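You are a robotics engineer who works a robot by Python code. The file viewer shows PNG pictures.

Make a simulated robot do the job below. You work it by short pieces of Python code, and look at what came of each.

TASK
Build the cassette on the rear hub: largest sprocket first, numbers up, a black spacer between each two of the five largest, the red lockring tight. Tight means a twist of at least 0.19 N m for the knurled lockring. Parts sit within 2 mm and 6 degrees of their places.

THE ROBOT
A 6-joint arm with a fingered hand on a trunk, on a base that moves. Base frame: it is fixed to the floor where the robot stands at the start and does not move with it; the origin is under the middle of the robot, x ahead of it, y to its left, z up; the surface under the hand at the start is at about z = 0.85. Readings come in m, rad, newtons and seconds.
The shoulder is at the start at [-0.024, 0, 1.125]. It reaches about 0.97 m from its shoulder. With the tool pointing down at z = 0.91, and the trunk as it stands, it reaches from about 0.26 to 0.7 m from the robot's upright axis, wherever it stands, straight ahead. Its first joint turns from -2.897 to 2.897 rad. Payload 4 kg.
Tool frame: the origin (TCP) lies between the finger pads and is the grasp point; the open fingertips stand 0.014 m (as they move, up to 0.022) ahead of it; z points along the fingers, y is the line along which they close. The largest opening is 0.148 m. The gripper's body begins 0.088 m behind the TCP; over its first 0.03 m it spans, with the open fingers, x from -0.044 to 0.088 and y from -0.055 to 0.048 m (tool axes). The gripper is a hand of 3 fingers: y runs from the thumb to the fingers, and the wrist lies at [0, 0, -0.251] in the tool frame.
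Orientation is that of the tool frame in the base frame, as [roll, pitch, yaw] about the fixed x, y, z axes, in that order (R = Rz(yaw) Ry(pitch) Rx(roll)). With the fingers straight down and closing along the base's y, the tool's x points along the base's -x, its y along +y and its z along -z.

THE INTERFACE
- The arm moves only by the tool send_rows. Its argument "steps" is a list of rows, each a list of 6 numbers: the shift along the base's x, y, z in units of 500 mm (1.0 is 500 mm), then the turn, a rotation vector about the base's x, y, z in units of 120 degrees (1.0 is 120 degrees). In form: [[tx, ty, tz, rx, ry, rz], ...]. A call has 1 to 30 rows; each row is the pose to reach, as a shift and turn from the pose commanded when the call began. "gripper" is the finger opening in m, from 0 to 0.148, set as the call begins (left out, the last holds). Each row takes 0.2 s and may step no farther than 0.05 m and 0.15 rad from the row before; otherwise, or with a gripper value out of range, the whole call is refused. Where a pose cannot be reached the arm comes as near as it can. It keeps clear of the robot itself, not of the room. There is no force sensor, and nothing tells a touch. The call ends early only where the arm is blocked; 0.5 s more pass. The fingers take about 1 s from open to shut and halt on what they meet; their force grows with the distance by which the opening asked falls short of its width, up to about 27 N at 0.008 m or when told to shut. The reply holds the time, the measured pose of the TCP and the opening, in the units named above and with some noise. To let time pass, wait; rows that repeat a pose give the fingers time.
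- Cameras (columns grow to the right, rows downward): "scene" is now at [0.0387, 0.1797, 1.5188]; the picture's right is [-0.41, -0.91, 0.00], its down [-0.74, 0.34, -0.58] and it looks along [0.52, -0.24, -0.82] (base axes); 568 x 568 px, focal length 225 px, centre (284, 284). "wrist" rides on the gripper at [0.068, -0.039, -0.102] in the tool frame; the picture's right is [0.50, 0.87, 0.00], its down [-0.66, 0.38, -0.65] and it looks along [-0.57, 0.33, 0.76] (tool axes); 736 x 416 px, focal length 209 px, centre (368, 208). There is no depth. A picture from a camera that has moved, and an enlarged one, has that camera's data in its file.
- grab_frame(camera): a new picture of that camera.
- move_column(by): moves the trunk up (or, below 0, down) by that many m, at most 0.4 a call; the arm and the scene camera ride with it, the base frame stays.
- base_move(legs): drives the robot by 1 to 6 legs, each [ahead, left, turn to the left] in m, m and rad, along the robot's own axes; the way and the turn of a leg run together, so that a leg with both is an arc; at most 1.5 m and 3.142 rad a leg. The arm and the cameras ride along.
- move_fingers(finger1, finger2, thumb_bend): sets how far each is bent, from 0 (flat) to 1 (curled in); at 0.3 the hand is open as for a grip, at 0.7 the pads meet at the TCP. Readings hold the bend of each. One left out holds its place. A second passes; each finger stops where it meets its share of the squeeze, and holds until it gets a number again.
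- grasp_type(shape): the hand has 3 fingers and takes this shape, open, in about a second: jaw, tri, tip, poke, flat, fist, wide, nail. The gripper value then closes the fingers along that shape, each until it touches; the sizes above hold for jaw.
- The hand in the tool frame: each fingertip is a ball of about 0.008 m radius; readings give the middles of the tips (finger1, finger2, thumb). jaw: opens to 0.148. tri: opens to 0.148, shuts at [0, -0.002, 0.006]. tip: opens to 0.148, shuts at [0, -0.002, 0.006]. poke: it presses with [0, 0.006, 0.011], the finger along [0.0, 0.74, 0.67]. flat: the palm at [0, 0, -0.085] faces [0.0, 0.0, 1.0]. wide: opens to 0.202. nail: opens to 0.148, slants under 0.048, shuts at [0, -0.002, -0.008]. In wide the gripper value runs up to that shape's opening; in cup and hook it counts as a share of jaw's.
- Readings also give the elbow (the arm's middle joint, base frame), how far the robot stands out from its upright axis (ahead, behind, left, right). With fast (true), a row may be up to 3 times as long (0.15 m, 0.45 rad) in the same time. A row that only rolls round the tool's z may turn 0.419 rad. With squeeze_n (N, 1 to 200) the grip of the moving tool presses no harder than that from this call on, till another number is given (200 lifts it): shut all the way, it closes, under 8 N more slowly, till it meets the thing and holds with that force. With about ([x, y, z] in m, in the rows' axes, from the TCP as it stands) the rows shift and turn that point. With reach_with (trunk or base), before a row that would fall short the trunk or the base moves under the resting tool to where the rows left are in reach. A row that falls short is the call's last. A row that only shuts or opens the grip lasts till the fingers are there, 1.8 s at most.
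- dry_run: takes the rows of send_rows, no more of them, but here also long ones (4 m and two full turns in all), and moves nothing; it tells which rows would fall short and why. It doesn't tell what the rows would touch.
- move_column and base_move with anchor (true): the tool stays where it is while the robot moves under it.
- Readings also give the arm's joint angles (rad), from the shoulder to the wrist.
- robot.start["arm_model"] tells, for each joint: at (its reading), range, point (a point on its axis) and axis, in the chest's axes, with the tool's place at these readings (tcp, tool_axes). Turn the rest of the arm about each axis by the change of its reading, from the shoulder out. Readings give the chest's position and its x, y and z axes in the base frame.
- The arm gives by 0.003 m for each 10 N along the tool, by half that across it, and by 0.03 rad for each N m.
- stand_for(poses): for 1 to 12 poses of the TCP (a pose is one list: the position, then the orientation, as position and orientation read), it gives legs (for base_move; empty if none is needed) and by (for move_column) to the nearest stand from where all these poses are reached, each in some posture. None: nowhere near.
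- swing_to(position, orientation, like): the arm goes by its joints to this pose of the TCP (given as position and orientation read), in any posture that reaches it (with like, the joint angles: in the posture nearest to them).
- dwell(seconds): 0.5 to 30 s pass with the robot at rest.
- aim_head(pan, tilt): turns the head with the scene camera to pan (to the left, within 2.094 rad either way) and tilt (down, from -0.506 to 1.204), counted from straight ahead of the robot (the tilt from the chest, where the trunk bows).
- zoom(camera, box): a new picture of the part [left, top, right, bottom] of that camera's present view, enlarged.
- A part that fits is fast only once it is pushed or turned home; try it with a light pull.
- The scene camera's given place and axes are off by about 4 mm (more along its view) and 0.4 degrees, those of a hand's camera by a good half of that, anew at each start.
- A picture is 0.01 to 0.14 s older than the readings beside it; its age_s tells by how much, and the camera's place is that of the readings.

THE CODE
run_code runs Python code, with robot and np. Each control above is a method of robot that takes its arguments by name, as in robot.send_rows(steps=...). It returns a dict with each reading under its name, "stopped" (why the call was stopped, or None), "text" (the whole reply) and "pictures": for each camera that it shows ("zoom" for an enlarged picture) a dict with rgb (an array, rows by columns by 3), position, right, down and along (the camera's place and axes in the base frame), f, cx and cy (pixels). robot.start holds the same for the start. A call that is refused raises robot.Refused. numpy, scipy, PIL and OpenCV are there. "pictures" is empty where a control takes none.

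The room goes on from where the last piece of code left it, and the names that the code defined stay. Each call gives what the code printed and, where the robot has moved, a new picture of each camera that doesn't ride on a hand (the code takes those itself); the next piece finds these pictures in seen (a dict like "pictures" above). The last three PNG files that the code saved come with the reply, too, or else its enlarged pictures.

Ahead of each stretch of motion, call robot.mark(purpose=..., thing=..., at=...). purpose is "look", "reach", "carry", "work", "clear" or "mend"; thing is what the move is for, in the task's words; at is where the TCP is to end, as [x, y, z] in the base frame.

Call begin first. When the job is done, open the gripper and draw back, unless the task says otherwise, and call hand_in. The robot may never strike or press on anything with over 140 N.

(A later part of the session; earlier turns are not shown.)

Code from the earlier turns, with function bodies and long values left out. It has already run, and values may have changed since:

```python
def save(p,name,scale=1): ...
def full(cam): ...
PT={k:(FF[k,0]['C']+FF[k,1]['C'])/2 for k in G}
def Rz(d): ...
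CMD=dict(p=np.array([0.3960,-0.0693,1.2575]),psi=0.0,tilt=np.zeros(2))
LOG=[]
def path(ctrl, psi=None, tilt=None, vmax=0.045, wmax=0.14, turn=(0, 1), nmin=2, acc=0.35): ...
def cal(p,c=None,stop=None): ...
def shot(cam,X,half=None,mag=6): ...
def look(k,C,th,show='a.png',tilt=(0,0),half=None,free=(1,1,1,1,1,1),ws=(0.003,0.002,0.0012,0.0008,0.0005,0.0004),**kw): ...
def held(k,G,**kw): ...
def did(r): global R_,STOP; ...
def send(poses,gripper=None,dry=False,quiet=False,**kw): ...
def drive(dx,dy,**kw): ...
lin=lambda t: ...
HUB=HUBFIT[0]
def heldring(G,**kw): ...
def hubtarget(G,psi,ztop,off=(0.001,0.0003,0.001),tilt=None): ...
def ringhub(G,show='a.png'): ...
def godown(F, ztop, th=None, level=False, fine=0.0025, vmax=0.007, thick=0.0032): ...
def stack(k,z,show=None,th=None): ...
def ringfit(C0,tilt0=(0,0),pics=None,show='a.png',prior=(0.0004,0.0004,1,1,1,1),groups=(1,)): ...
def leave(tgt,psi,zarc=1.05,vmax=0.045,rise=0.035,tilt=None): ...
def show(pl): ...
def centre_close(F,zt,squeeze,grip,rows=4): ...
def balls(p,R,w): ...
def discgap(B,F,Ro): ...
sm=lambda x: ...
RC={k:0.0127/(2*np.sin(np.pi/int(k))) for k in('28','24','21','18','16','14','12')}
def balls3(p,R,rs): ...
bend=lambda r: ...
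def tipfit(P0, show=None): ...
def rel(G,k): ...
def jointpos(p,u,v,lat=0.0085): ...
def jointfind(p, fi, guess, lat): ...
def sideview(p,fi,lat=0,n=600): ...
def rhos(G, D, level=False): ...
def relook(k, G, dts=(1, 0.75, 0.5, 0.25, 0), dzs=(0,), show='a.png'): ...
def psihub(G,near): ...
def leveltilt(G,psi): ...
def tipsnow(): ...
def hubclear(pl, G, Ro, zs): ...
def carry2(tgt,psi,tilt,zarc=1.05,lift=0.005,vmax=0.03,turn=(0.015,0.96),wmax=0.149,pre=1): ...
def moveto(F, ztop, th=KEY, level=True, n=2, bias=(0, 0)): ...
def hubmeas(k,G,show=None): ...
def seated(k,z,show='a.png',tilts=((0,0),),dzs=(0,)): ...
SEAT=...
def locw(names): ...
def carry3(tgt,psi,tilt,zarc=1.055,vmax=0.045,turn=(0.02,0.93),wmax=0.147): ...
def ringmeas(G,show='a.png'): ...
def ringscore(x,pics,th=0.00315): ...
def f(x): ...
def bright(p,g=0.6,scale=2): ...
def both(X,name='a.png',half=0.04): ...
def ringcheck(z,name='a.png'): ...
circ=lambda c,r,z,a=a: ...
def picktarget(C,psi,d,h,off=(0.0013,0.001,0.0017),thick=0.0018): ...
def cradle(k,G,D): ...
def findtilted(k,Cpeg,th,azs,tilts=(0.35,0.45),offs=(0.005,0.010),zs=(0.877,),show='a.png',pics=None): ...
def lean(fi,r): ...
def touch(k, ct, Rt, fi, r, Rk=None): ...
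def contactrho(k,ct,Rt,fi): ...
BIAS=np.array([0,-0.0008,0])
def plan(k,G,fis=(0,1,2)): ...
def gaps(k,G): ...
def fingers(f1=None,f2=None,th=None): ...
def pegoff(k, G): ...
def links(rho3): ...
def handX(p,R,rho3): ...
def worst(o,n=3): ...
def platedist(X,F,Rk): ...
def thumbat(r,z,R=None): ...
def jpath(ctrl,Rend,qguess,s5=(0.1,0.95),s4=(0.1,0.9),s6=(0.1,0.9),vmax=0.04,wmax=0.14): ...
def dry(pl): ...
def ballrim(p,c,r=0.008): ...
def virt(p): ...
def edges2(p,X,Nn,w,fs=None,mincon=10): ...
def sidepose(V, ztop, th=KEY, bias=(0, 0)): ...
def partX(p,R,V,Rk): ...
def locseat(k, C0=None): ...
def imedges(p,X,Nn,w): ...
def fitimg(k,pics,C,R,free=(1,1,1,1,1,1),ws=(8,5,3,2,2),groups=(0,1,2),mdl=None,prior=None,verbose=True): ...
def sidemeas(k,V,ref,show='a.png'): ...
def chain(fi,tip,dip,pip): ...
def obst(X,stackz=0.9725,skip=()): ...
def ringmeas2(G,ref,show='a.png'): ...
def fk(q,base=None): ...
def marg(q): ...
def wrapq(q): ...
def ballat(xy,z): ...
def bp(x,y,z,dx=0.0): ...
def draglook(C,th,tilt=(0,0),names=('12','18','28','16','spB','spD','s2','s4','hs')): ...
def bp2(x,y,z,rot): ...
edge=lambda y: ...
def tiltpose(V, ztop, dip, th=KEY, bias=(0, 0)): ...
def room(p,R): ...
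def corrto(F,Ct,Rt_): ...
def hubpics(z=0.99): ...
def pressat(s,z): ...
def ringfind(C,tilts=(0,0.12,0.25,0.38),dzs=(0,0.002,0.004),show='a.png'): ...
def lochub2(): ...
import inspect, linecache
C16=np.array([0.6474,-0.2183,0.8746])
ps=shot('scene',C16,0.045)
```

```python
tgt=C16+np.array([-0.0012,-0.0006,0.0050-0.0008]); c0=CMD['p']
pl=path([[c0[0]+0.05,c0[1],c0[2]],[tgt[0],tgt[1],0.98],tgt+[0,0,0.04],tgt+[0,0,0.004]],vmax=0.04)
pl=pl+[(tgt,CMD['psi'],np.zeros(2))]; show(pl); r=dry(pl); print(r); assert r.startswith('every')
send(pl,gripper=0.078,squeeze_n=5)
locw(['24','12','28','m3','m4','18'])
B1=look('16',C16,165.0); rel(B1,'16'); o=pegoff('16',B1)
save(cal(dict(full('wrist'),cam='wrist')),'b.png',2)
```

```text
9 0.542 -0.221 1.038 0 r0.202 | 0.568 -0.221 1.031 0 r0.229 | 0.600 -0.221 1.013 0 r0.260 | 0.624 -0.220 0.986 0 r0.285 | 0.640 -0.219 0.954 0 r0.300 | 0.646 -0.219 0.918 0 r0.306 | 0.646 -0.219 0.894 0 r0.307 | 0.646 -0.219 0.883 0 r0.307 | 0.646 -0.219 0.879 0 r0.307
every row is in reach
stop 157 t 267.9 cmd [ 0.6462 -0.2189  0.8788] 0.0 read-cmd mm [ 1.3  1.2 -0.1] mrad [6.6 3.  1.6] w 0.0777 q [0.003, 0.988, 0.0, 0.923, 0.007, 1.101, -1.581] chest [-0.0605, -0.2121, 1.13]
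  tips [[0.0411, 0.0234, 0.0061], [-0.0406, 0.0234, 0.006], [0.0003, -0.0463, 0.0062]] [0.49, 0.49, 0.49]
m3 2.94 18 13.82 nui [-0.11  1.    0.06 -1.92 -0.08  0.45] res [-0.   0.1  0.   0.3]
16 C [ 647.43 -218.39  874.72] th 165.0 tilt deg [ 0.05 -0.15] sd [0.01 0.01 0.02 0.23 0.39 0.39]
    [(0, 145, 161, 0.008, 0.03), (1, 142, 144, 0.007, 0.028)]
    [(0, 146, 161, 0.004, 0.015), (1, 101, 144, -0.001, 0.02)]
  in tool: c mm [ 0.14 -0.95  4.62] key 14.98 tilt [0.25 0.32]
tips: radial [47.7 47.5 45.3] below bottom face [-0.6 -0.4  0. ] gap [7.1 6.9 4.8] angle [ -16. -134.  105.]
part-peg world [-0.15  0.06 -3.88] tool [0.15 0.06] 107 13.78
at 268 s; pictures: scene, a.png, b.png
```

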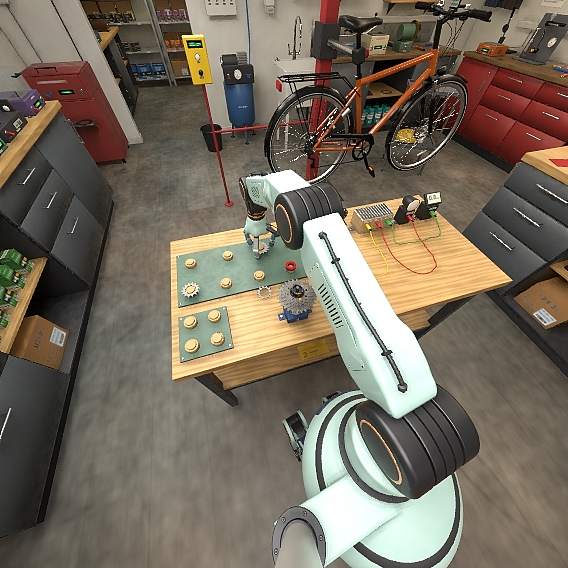

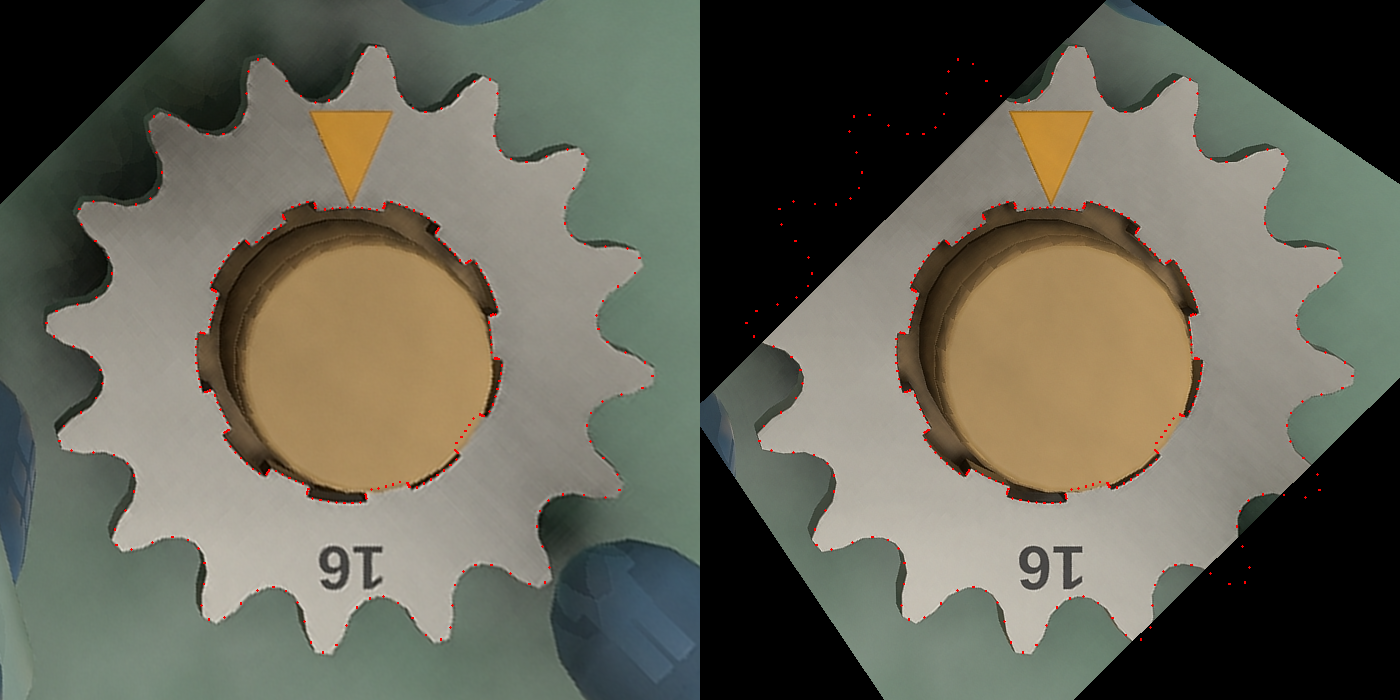

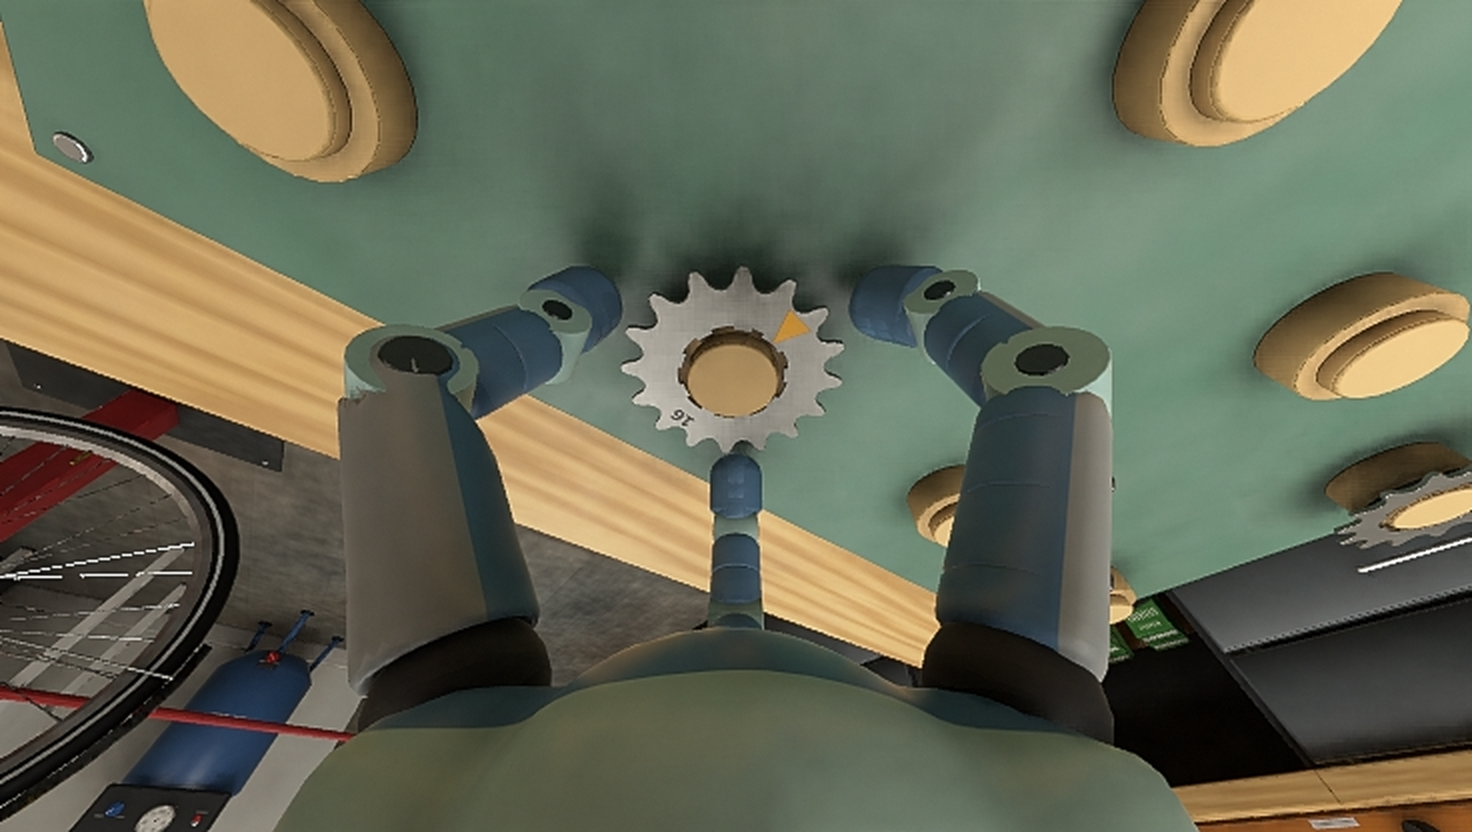

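```python
p=CMD['p']+np.array([0.0001,-0.0014,0.0002])
send([(p,CMD['psi'],CMD['tilt'])]*4,gripper=0.0615,squeeze_n=5)
B2=held('16',B1,show='a.png',ws=(0.003,0.002,0.0012,0.0008,0.0005,0.0004)); rel(B2,'16'); o=pegoff('16',B2); print(np.hypot(*tipsnow()[:,:2].T))
```

```text
stop 158 t 269.0 cmd [ 0.6463 -0.2203  0.879 ] 0.0 read-cmd mm [0.5 1.3 1.2] mrad [ 4.6  2.  -0.6] w 0.0641 q [0.005, 0.986, 0.0, 0.927, 0.007, 1.1, -1.583] chest [-0.0606, -0.212, 1.13]
  tips [[0.0351, 0.0192, 0.0055], [-0.0349, 0.0202, 0.0062], [-0.0001, -0.0397, 0.0064]] [0.53, 0.53, 0.53]
16 C [ 646.9  -217.12  874.58] th 165.77 tilt deg [-0.09  0.05] sd [0.01 0.01 0.02 0.23 0.4  0.4 ]
    [(0, 146, 161, 0.012, 0.029), (1, 138, 144, 0.012, 0.029)]
    [(0, 147, 161, 0.003, 0.016), (1, 102, 144, 0.0, 0.023)]
  in tool: c mm [-0.15  0.64  4.47] key 14.26 tilt [0.23 0.36]
tips: radial [39.8 39.9 40.3] below bottom face [-1.  -0.1  0.4] gap [-0.7 -0.7 -0.2] angle [ -14. -136.  104.]
part-peg world [-0.25  0.88 -4.02] tool [0.25 0.88] 104 13.7
[0.04   0.0403 0.0397]
at 269 s; pictures: scene, a.png
```

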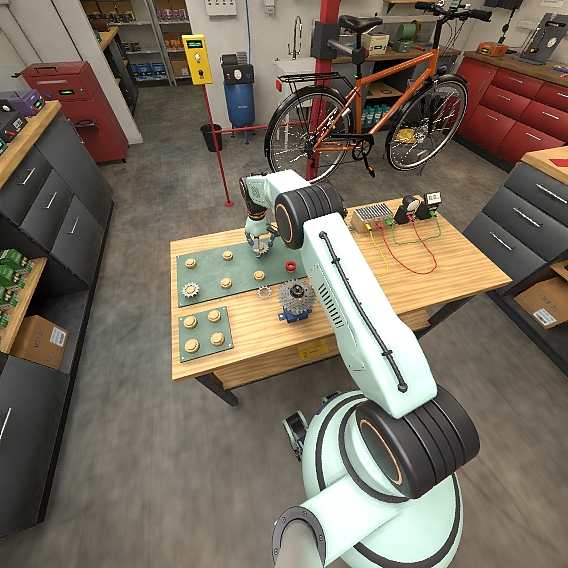

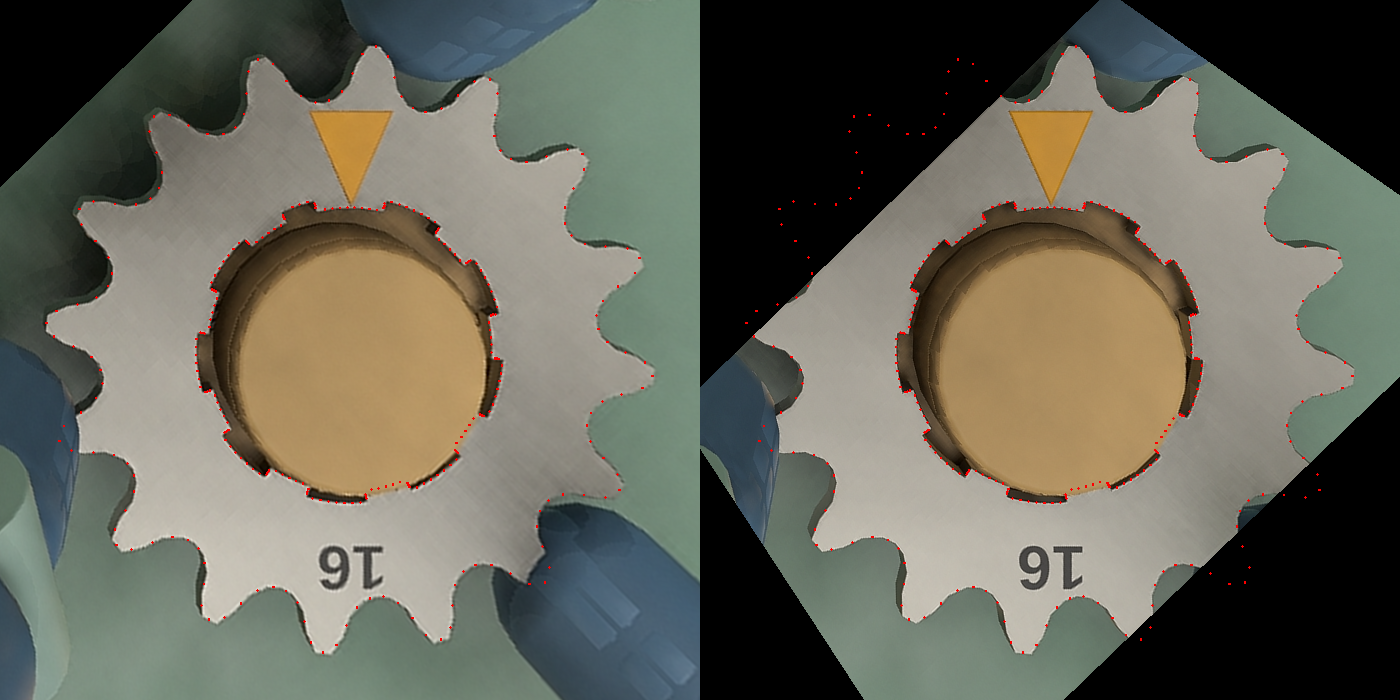

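```python
robot.mark(purpose='carry',thing='16-tooth sprocket onto the hub',at=[float(HUB[0]),float(HUB[1]),0.995])
p=CMD['p'].copy()
send([(p+[0.0001,-0.0003,0.0012],0,np.zeros(2)),(p+[0.0002,-0.0005,0.003],0,np.zeros(2))])
B3=held('16',B2,show=None,verbose=False,ws=(0.003,0.002,0.0012,0.0008,0.0005,0.0004)); print(B3['C']); o=pegoff('16',B3)
B3b=held('16',B3,show=None,verbose=False,ws=(0.0012,0.0008,0.0005,0.0004))
```

```text
stop 159 t 269.8 cmd [ 0.6465 -0.2208  0.882 ] 0.0 read-cmd mm [0.6 1.6 0.7] mrad [ 4.6  2.  -0.6] w 0.0641 q [0.007, 0.983, 0.0, 0.925, 0.007, 1.105, -1.585] chest [-0.0606, -0.212, 1.13]
  tips [[0.0351, 0.0192, 0.0055], [-0.0351, 0.0198, 0.006], [-0.0001, -0.0397, 0.0064]] [0.53, 0.53, 0.53]
  in tool: c mm [-0.51  0.69  4.63] key 15.2 tilt [-0.22  0.29]
[ 0.647  -0.2186  0.8775]
part-peg world [ 0.04 -0.35 -1.11] tool [-0.04 -0.35] 88 13.72
  in tool: c mm [-0.5   0.68  4.62] key 15.2 tilt [-0.22  0.28]
at 270 s; pictures: scene, 2188_zoom.png, 2191_zoom.png, 2193_zoom.png
```

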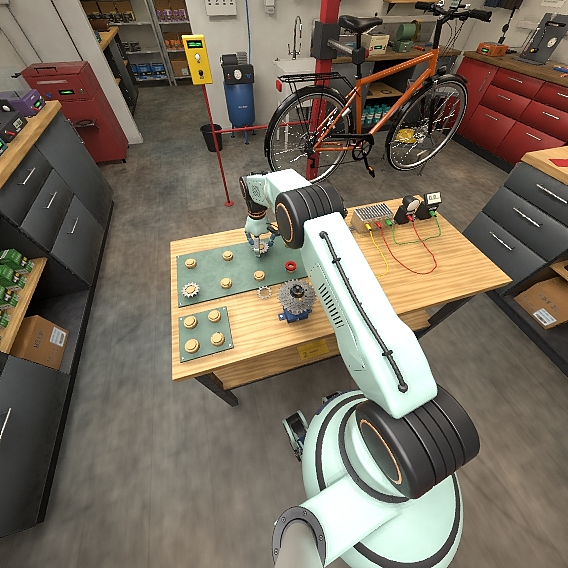

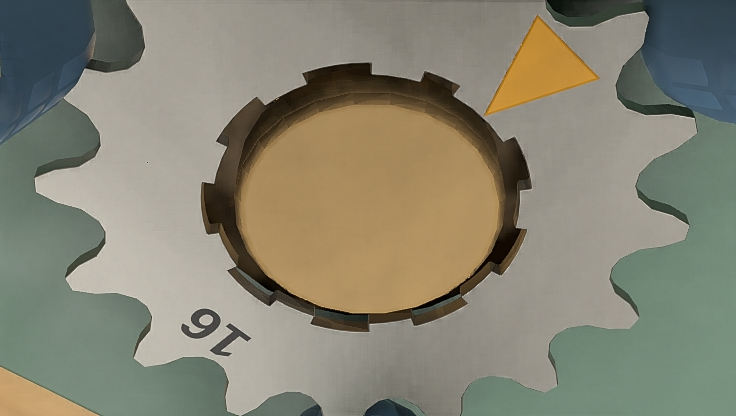

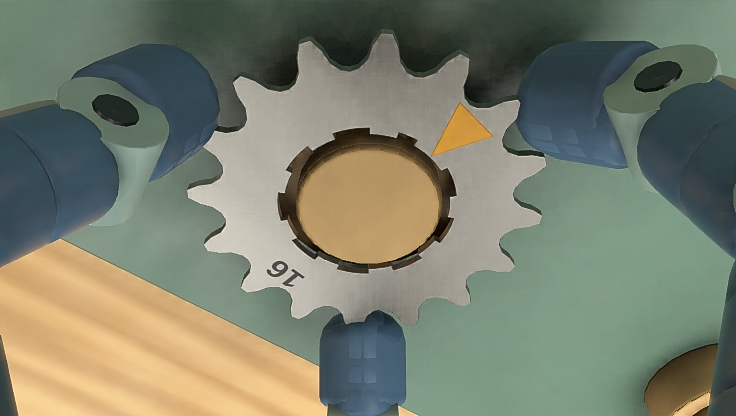

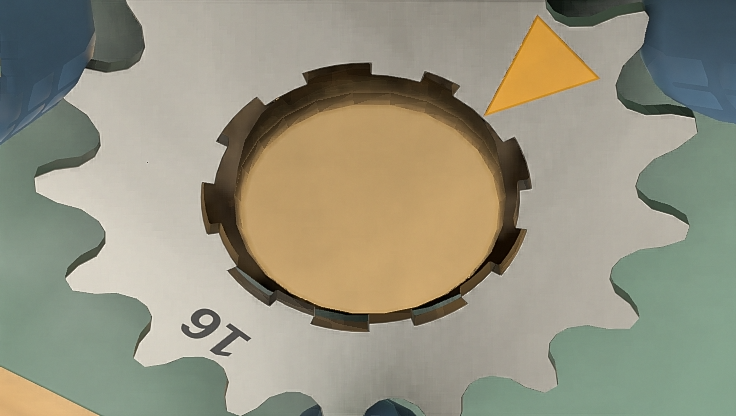

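```python
r=robot.dwell(seconds=1.5); did(r); print(r['t'],r['fingertips'])
B4=held('16',B3,show='a.png',verbose=False,ws=(0.003,0.002,0.0012,0.0008,0.0005,0.0004)); print(B4['C']); o=pegoff('16',B4)
```

```text
271.3 [[0.0351, 0.0192, 0.0055], [-0.0351, 0.0198, 0.006], [-0.0001, -0.0397, 0.0064]]
  in tool: c mm [-0.52  0.68  4.63] key 15.28 tilt [-0.26  0.29]
[ 0.6471 -0.2186  0.8775]
part-peg world [ 0.17 -0.31 -1.1 ] tool [-0.17 -0.31] 88 13.69
at 271 s; pictures: scene, a.png
```

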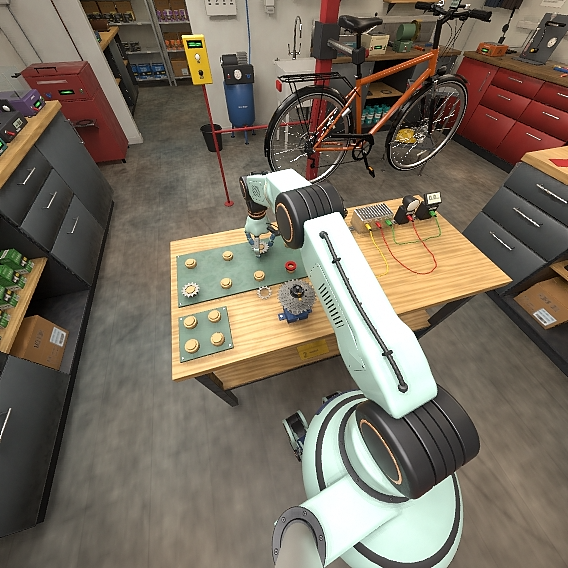

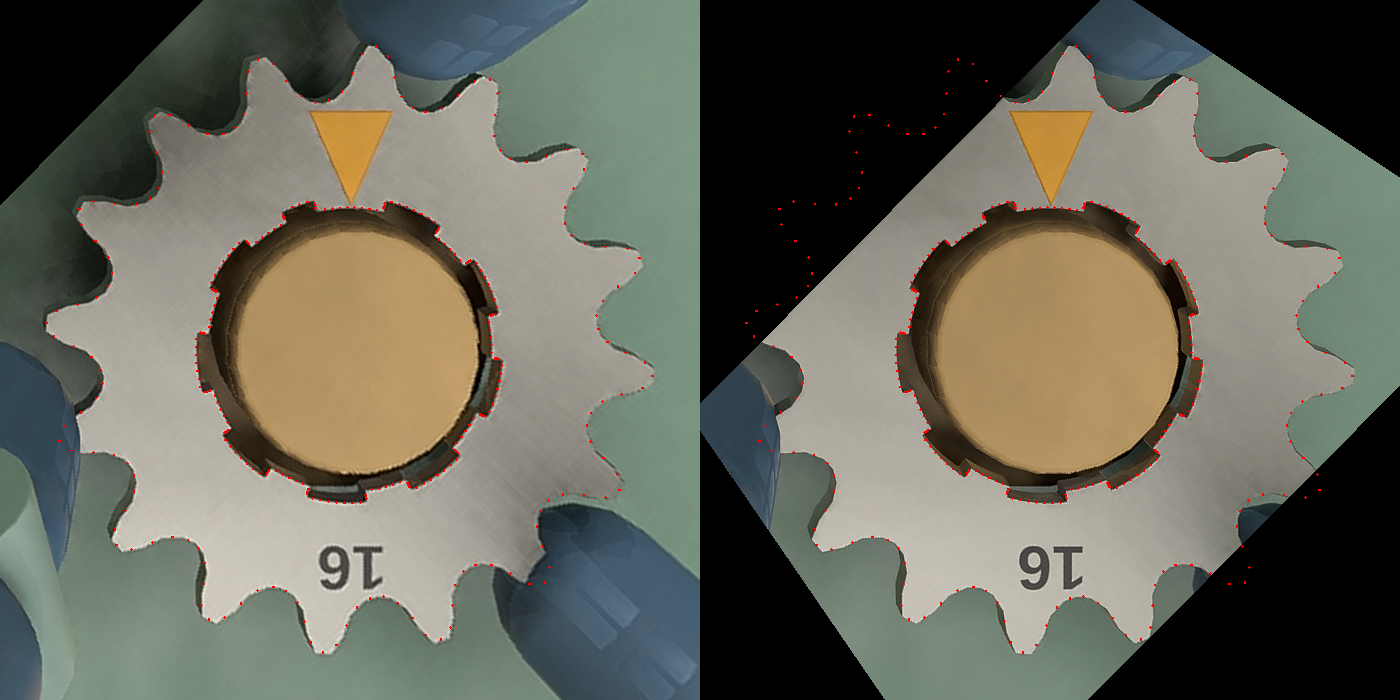

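```python
ph=psihub(B4,0); tl=leveltilt(B4,ph); print(ph,np.degrees(tl))
tgt=hubtarget(B4,ph,0.9990,off=(0.0012,0.0008,0.0008),tilt=tl)
sv=dict(CMD); p0=CMD['p'].copy(); pre=[(p0+[0,0.0002,dz],0,np.zeros(2)) for dz in(0.002,0.007)]; CMD['p']=pre[-1][0]
c0=CMD['p']
pl=path([c0+[0,0,0.03],[c0[0]-0.05,c0[1],0.96],[0.45,tgt[1],1.04],[tgt[0],tgt[1],1.045],tgt+[0,0,0.022],tgt+[0,0,0.004]],psi=ph,tilt=tl,turn=(0.1,0.8),vmax=0.03,acc=0.25); CMD.update(sv)
pl=pre+pl+[(tgt,ph,tl)]; show(pl); print(hubclear(pl,B4,0.035,0)); r=dry(pl); print(r)
```

```text
7.5805268687846254 [ 0.3226 -0.2235]
19 0.646 -0.221 0.884 0 r0.307 | 0.646 -0.221 0.889 0 r0.307 | 0.646 -0.221 0.898 0 r0.306 | 0.640 -0.221 0.913 0 r0.301 | 0.626 -0.221 0.932 0 r0.286 | 0.602 -0.221 0.951 0 r0.263 | 0.577 -0.221 0.968 1 r0.238 | 0.552 -0.221 0.983 2 r0.212 | 0.525 -0.221 0.997 3 r0.186 | 0.498 -0.222 1.011 4 r0.159 | 0.471 -0.222 1.022 5 r0.131 | 0.442 -0.222 1.032 6 r0.103 | 0.413 -0.222 1.038 7 r0.074 | 0.383 -0.222 1.041 7 r0.044 | 0.355 -0.222 1.039 7 r0.016 | 0.339 -0.222 1.026 7 r0.002 | 0.338 -0.222 1.013 7 r0.002 | 0.338 -0.222 1.007 7 r0.002 | 0.338 -0.222 1.003 7 r0.002
(array([247., 247., 246., 240., 226., 202., 177., 151., 124.,  97.,  71.,  47.,  28.,  25.,  23.,  20.,  13.,  12.,  12.]), array([ 256.,  256.,  255.,  249.,  235.,  211.,  186.,  161.,  134.,  107.,   80.,   55.,   34.,   29.,   27., 1000., 1000., 1000., 1000.]))
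every row is in reach
at 271 s; pictures: scene
```

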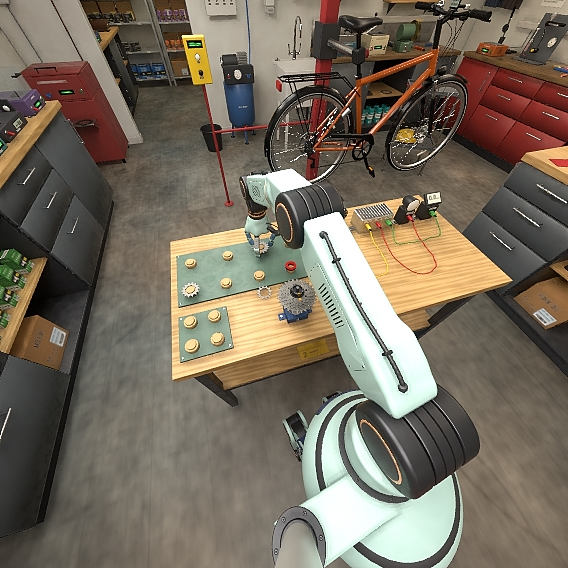

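```python
print(np.degrees(B4['tilt']))
tl=np.zeros(2); tgt=hubtarget(B4,ph,0.9990,off=(0.0012,0.0008,0.0008),tilt=tl)
sv=dict(CMD); CMD['p']=pre[-1][0]; c0=CMD['p']
pl=path([c0+[0,0,0.03],[c0[0]-0.05,c0[1],0.96],[0.45,tgt[1],1.035],[tgt[0]+0.005,tgt[1],1.04],tgt+[0,0,0.024],tgt+[0,0,0.004]],psi=ph,tilt=tl,turn=(0.1,0.8),vmax=0.03,acc=0.2); CMD.update(sv)
pl=pre+pl+[(tgt,ph,tl)]; print(hubclear(pl,B4,0.035,0)[1])
send(pl)
def hubmeas2(k,G,below,show='a.png'):
    lochub2(); F=held(k,G,show=show,verbose=False,ws=(0.003,0.002,0.0012,0.0008,0.0005,0.0004))
    print(k,'off',np.round((F['C'][:2]-HUB)*1000,2),'top',round(F['C'][2]*1000,2),'key',round(F['th'],2),'tilt',np.round(np.degrees(F['tilt']),2))
    try:
        ps=shot('scene',F['C'],RC[k]*1.4)
        Fs=fitimg(k,[ps],F['C'],F['R'],free=(1,1,0,0,0,1),groups=(1,2),ws=(4,3,2),verbose=False); print('  scene off',np.round((Fs['C'][:2]-HUB)*1000,2),round(Fs['th'],2),Fs['n'])
    except Exception as e: print('scene',e)
    try:
        S=SEAT[below]; pw=shot('wrist',S['C'],RC[below]*1.5)
        Fb=fitimg(below,[pw],S['C'],Rz(S['th']),free=(1,1,0,0,0,1),groups=(1,2),ws=(5,3,2),verbose=False); print('  below',below,'off',np.round((Fb['C'][:2]-S['C'][:2])*1000,2),round(Fb['th'],2),Fb['n'])
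    except Exception as e: print('below',e)
    return F
B5=hubmeas2('16',B4,'21'); save(shot('wrist',B5['C'],0.028),'b.png',2)
```

```text
[0.0161 0.5066]
[ 256.  256.  255.  251.  241.  223.  198.  173.  147.  121.   93.   67.   42.   25.   25.   22. 1000. 1000. 1000. 1000.]
stop 161 t 275.7 cmd [ 0.3378 -0.2222  1.0028] 7.58 read-cmd mm [1.4 3.3 0.7] mrad [9.7 7.4 1.3] w 0.0639 q [0.019, 0.063, 0.0, 2.211, 0.017, 0.74, -1.742] chest [-0.0606, -0.2119, 1.13]
  tips [[0.0351, 0.0192, 0.0055], [-0.0351, 0.0199, 0.0045], [-0.0001, -0.0397, 0.0064]] [0.52, 0.53, 0.53]
12 m3 m4 28 spB s2 nui [-0.46  0.13  0.45  1.22  1.05 -0.74] res [ 0.1  0.3 -0.   0.2  0.3 -0.3 -0.  -0.1  0.  -0.2 -0.  -0.3 -0.4  0.2]
axle 4.47 95 rim 73 0.09
nui [-0.5   0.02  0.45  0.95  1.12 -0.83] res [ 0.2  0.4 -0.   0.2  0.3 -0.2 -0.  -0.2 -0.  -0.1 -0.  -0.3 -0.1  0.8 -0.2 -0.5]
  in tool: c mm [0.   0.82 4.55] key 14.3 tilt [ 0.81 -0.  ]
16 off [-1.54  1.82] top 997.85 key 173.46 tilt [ 0.63 -0.41]
  scene off [-1.65  1.91] 173.49 [102]
  below 21 off [0.32 0.06] 171.81 [114]
at 276 s; pictures: scene, a.png, b.png
```

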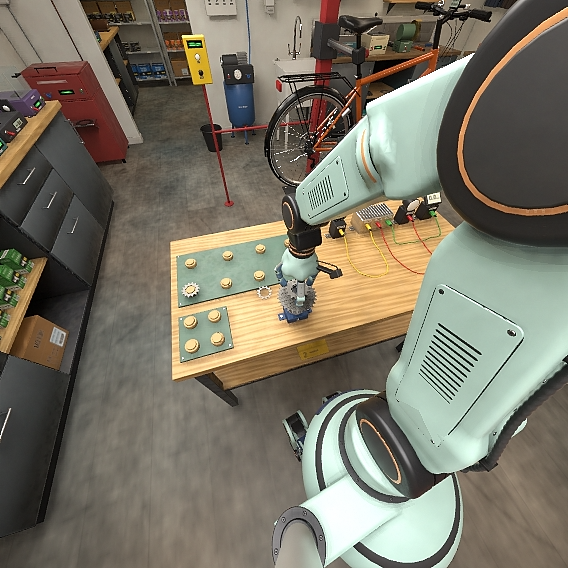

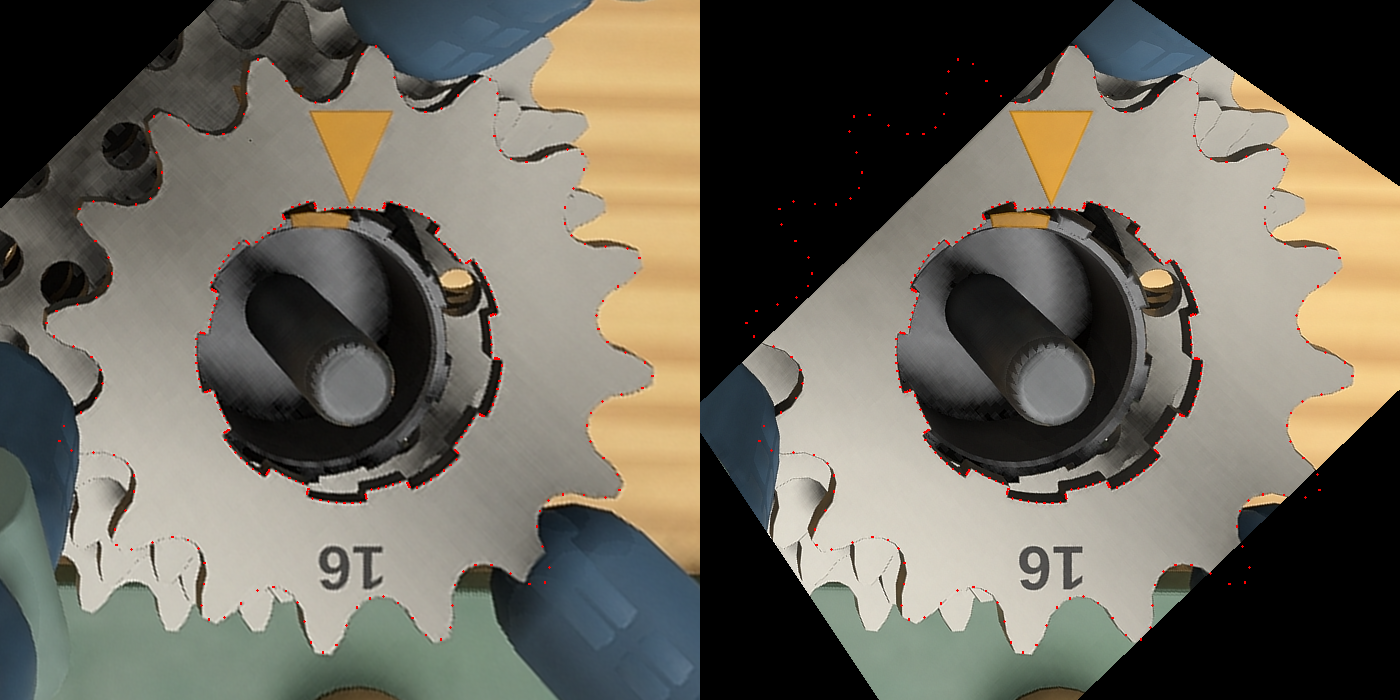

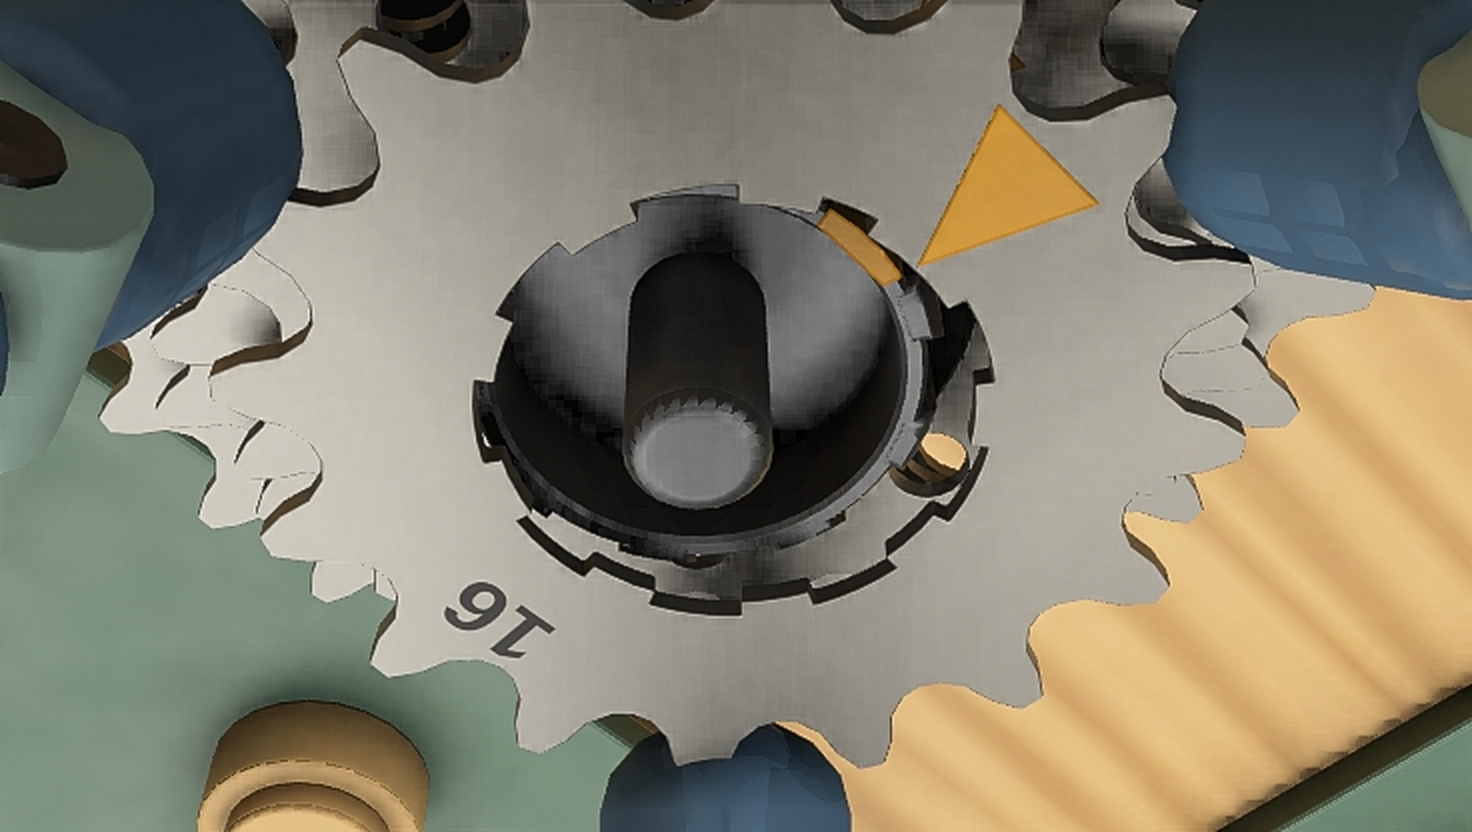

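```python
ph=CMD['psi']-1.1; p=CMD['p']+np.array([0.00125,-0.0015,0])
send([(p+[0,0,-0.0003],ph,np.zeros(2)),(p+[0,0,-0.0014],ph,np.zeros(2))])
B6=hubmeas2('16',B5,'21',show=None); save(shot('wrist',B6['C'],0.028),'b.png',2)
```

```text
stop 162 t 276.4 cmd [ 0.3391 -0.2237  1.0014] 6.48 read-cmd mm [0.2 1.8 1.2] mrad [10.   6.2  2.5] w 0.0639 q [0.026, 0.07, 0.0, 2.208, 0.019, 0.738, -1.731] chest [-0.0606, -0.2119, 1.13]
  tips [[0.0343, 0.0212, 0.006], [-0.0351, 0.0202, 0.0053], [0.0012, -0.0392, 0.0059]] [0.52, 0.53, 0.53]
12 16 m3 m4 28 spB s2 nui [-0.4  -0.1   0.58  0.07  0.16 -0.02] res [ 0.1  0.2  0.6  0.4 -0.3  0.1  0.6 -0.4 -0.1 -0.  -0.2 -0.2 -0.1 -0.2 -0.4  0.1]
axle 4.45 93 rim 94 0.16
nui [-0.27 -0.17  0.58 -0.1  -0.12 -0.07] res [-0.1  0.3  0.6  0.3 -0.1  0.1  0.4 -0.2 -0.1 -0.1 -0.3 -0.1 -0.1 -0.2 -1.1  0.5  0.5 -0.4]
  in tool: c mm [-0.23  0.97  4.75] key 15.61 tilt [0.62 0.38]
16 off [ 0.43 -0.09] top 996.75 key 171.11 tilt [ 0.22 -0.31]
  scene off [ 0.38 -0.11] 171.16 [99]
  below 21 off [0.23 0.19] 171.84 [100]
at 276 s; pictures: scene, b.png
```

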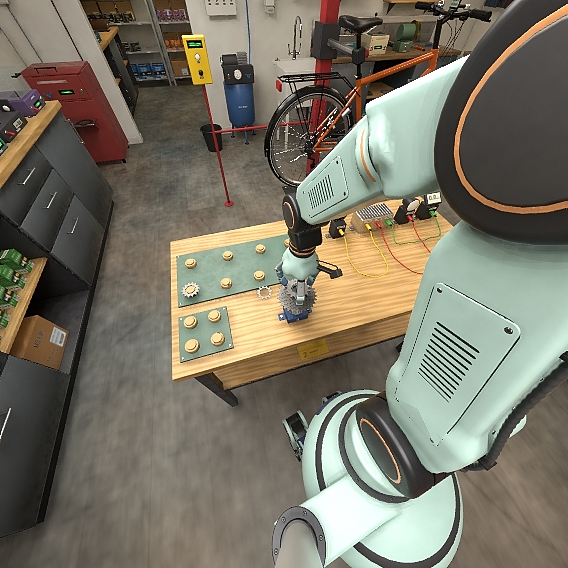

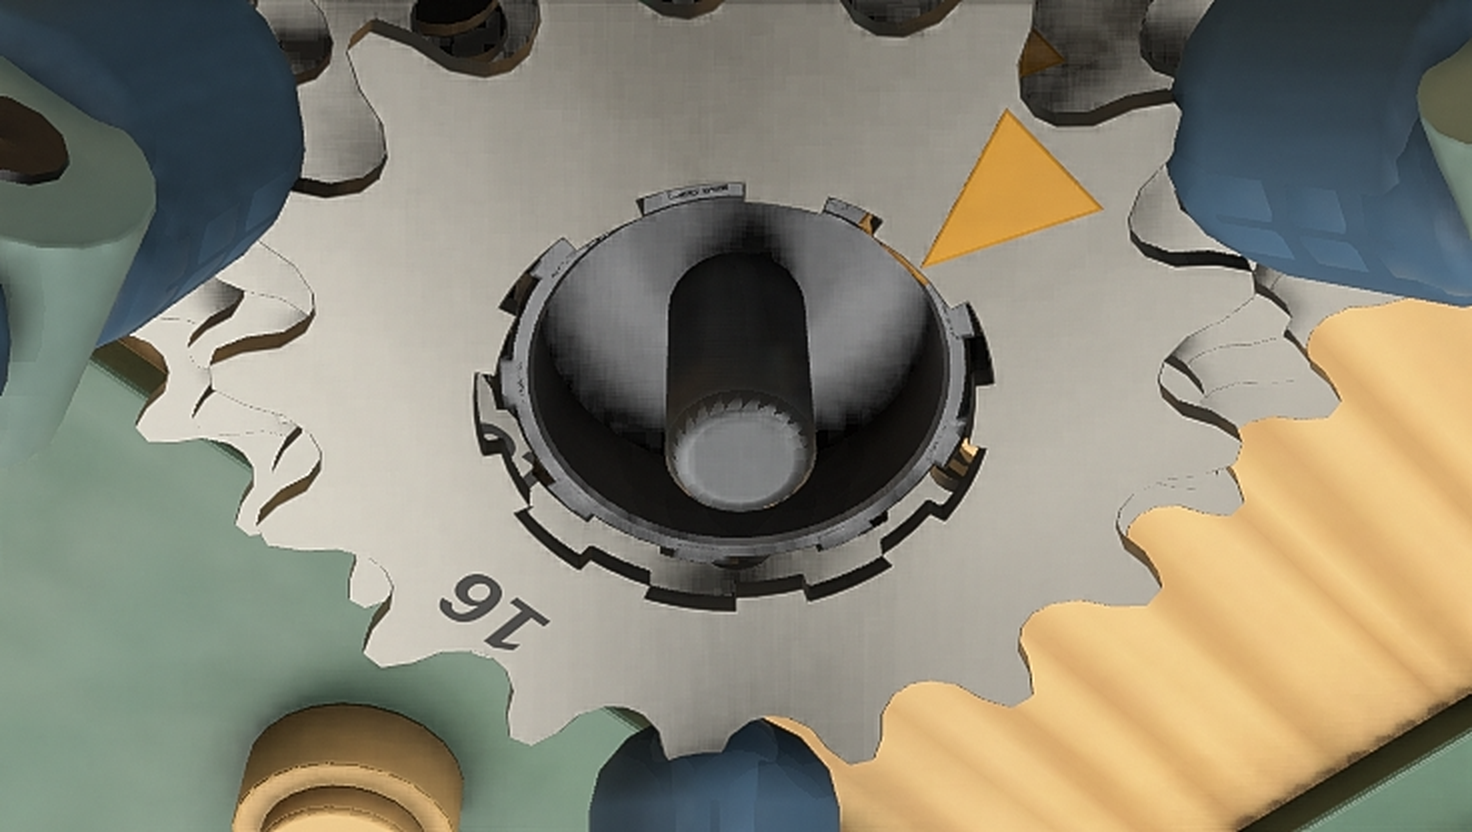

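```python
ph=CMD['psi']+0.7; p=CMD['p']+np.array([-0.0002,0.0001,0])
send([(p+[0,0,dz],ph,np.zeros(2)) for dz in(-0.0004,-0.0016,-0.003,-0.0042)])
B7=hubmeas2('16',B6,'21',show=None); save(shot('wrist',B7['C'],0.028),'b.png',2)
```

```text
stop 163 t 277.3 cmd [ 0.3389 -0.2236  0.9972] 7.18 read-cmd mm [0.7 2.8 2.4] mrad [ 9.   5.2 -0.8] w 0.0638 q [0.026, 0.075, 0.0, 2.211, 0.019, 0.73, -1.74] chest [-0.0607, -0.2119, 1.13]
  tips [[0.0353, 0.0208, 0.0065], [-0.0351, 0.0202, 0.0053], [0.0012, -0.0392, 0.0059]] [0.52, 0.53, 0.53]
12 m3 m4 28 spB s2 nui [-1.18 -0.06  0.01 -0.74  0.49 -1.87] res [ 0.3  0.4 -0.1  0.2  0.3 -0.3  0.   0.2  0.1 -0.2  0.2 -0.3 -0.8  0. ]
axle 4.47 91 rim 118 0.1
nui [-1.07 -0.23  0.02 -1.13  0.27 -2.01] res [ 0.1  0.5  0.1  0.1  0.1 -0.  -0.   0.  -0.  -0.1  0.1 -0.1 -1.2  0.9  0.3 -0.8]
  in tool: c mm [-0.13  1.03  4.14] key 15.6 tilt [-0.18  0.46]
16 off [ 0.21 -0.09] top 994.02 key 171.64 tilt [0.04 0.5 ]
  scene off [ 0.2  -0.17] 171.68 [93]
  below 21 off [0.19 0.21] 171.89 [104]
at 277 s; pictures: scene, b.png
```

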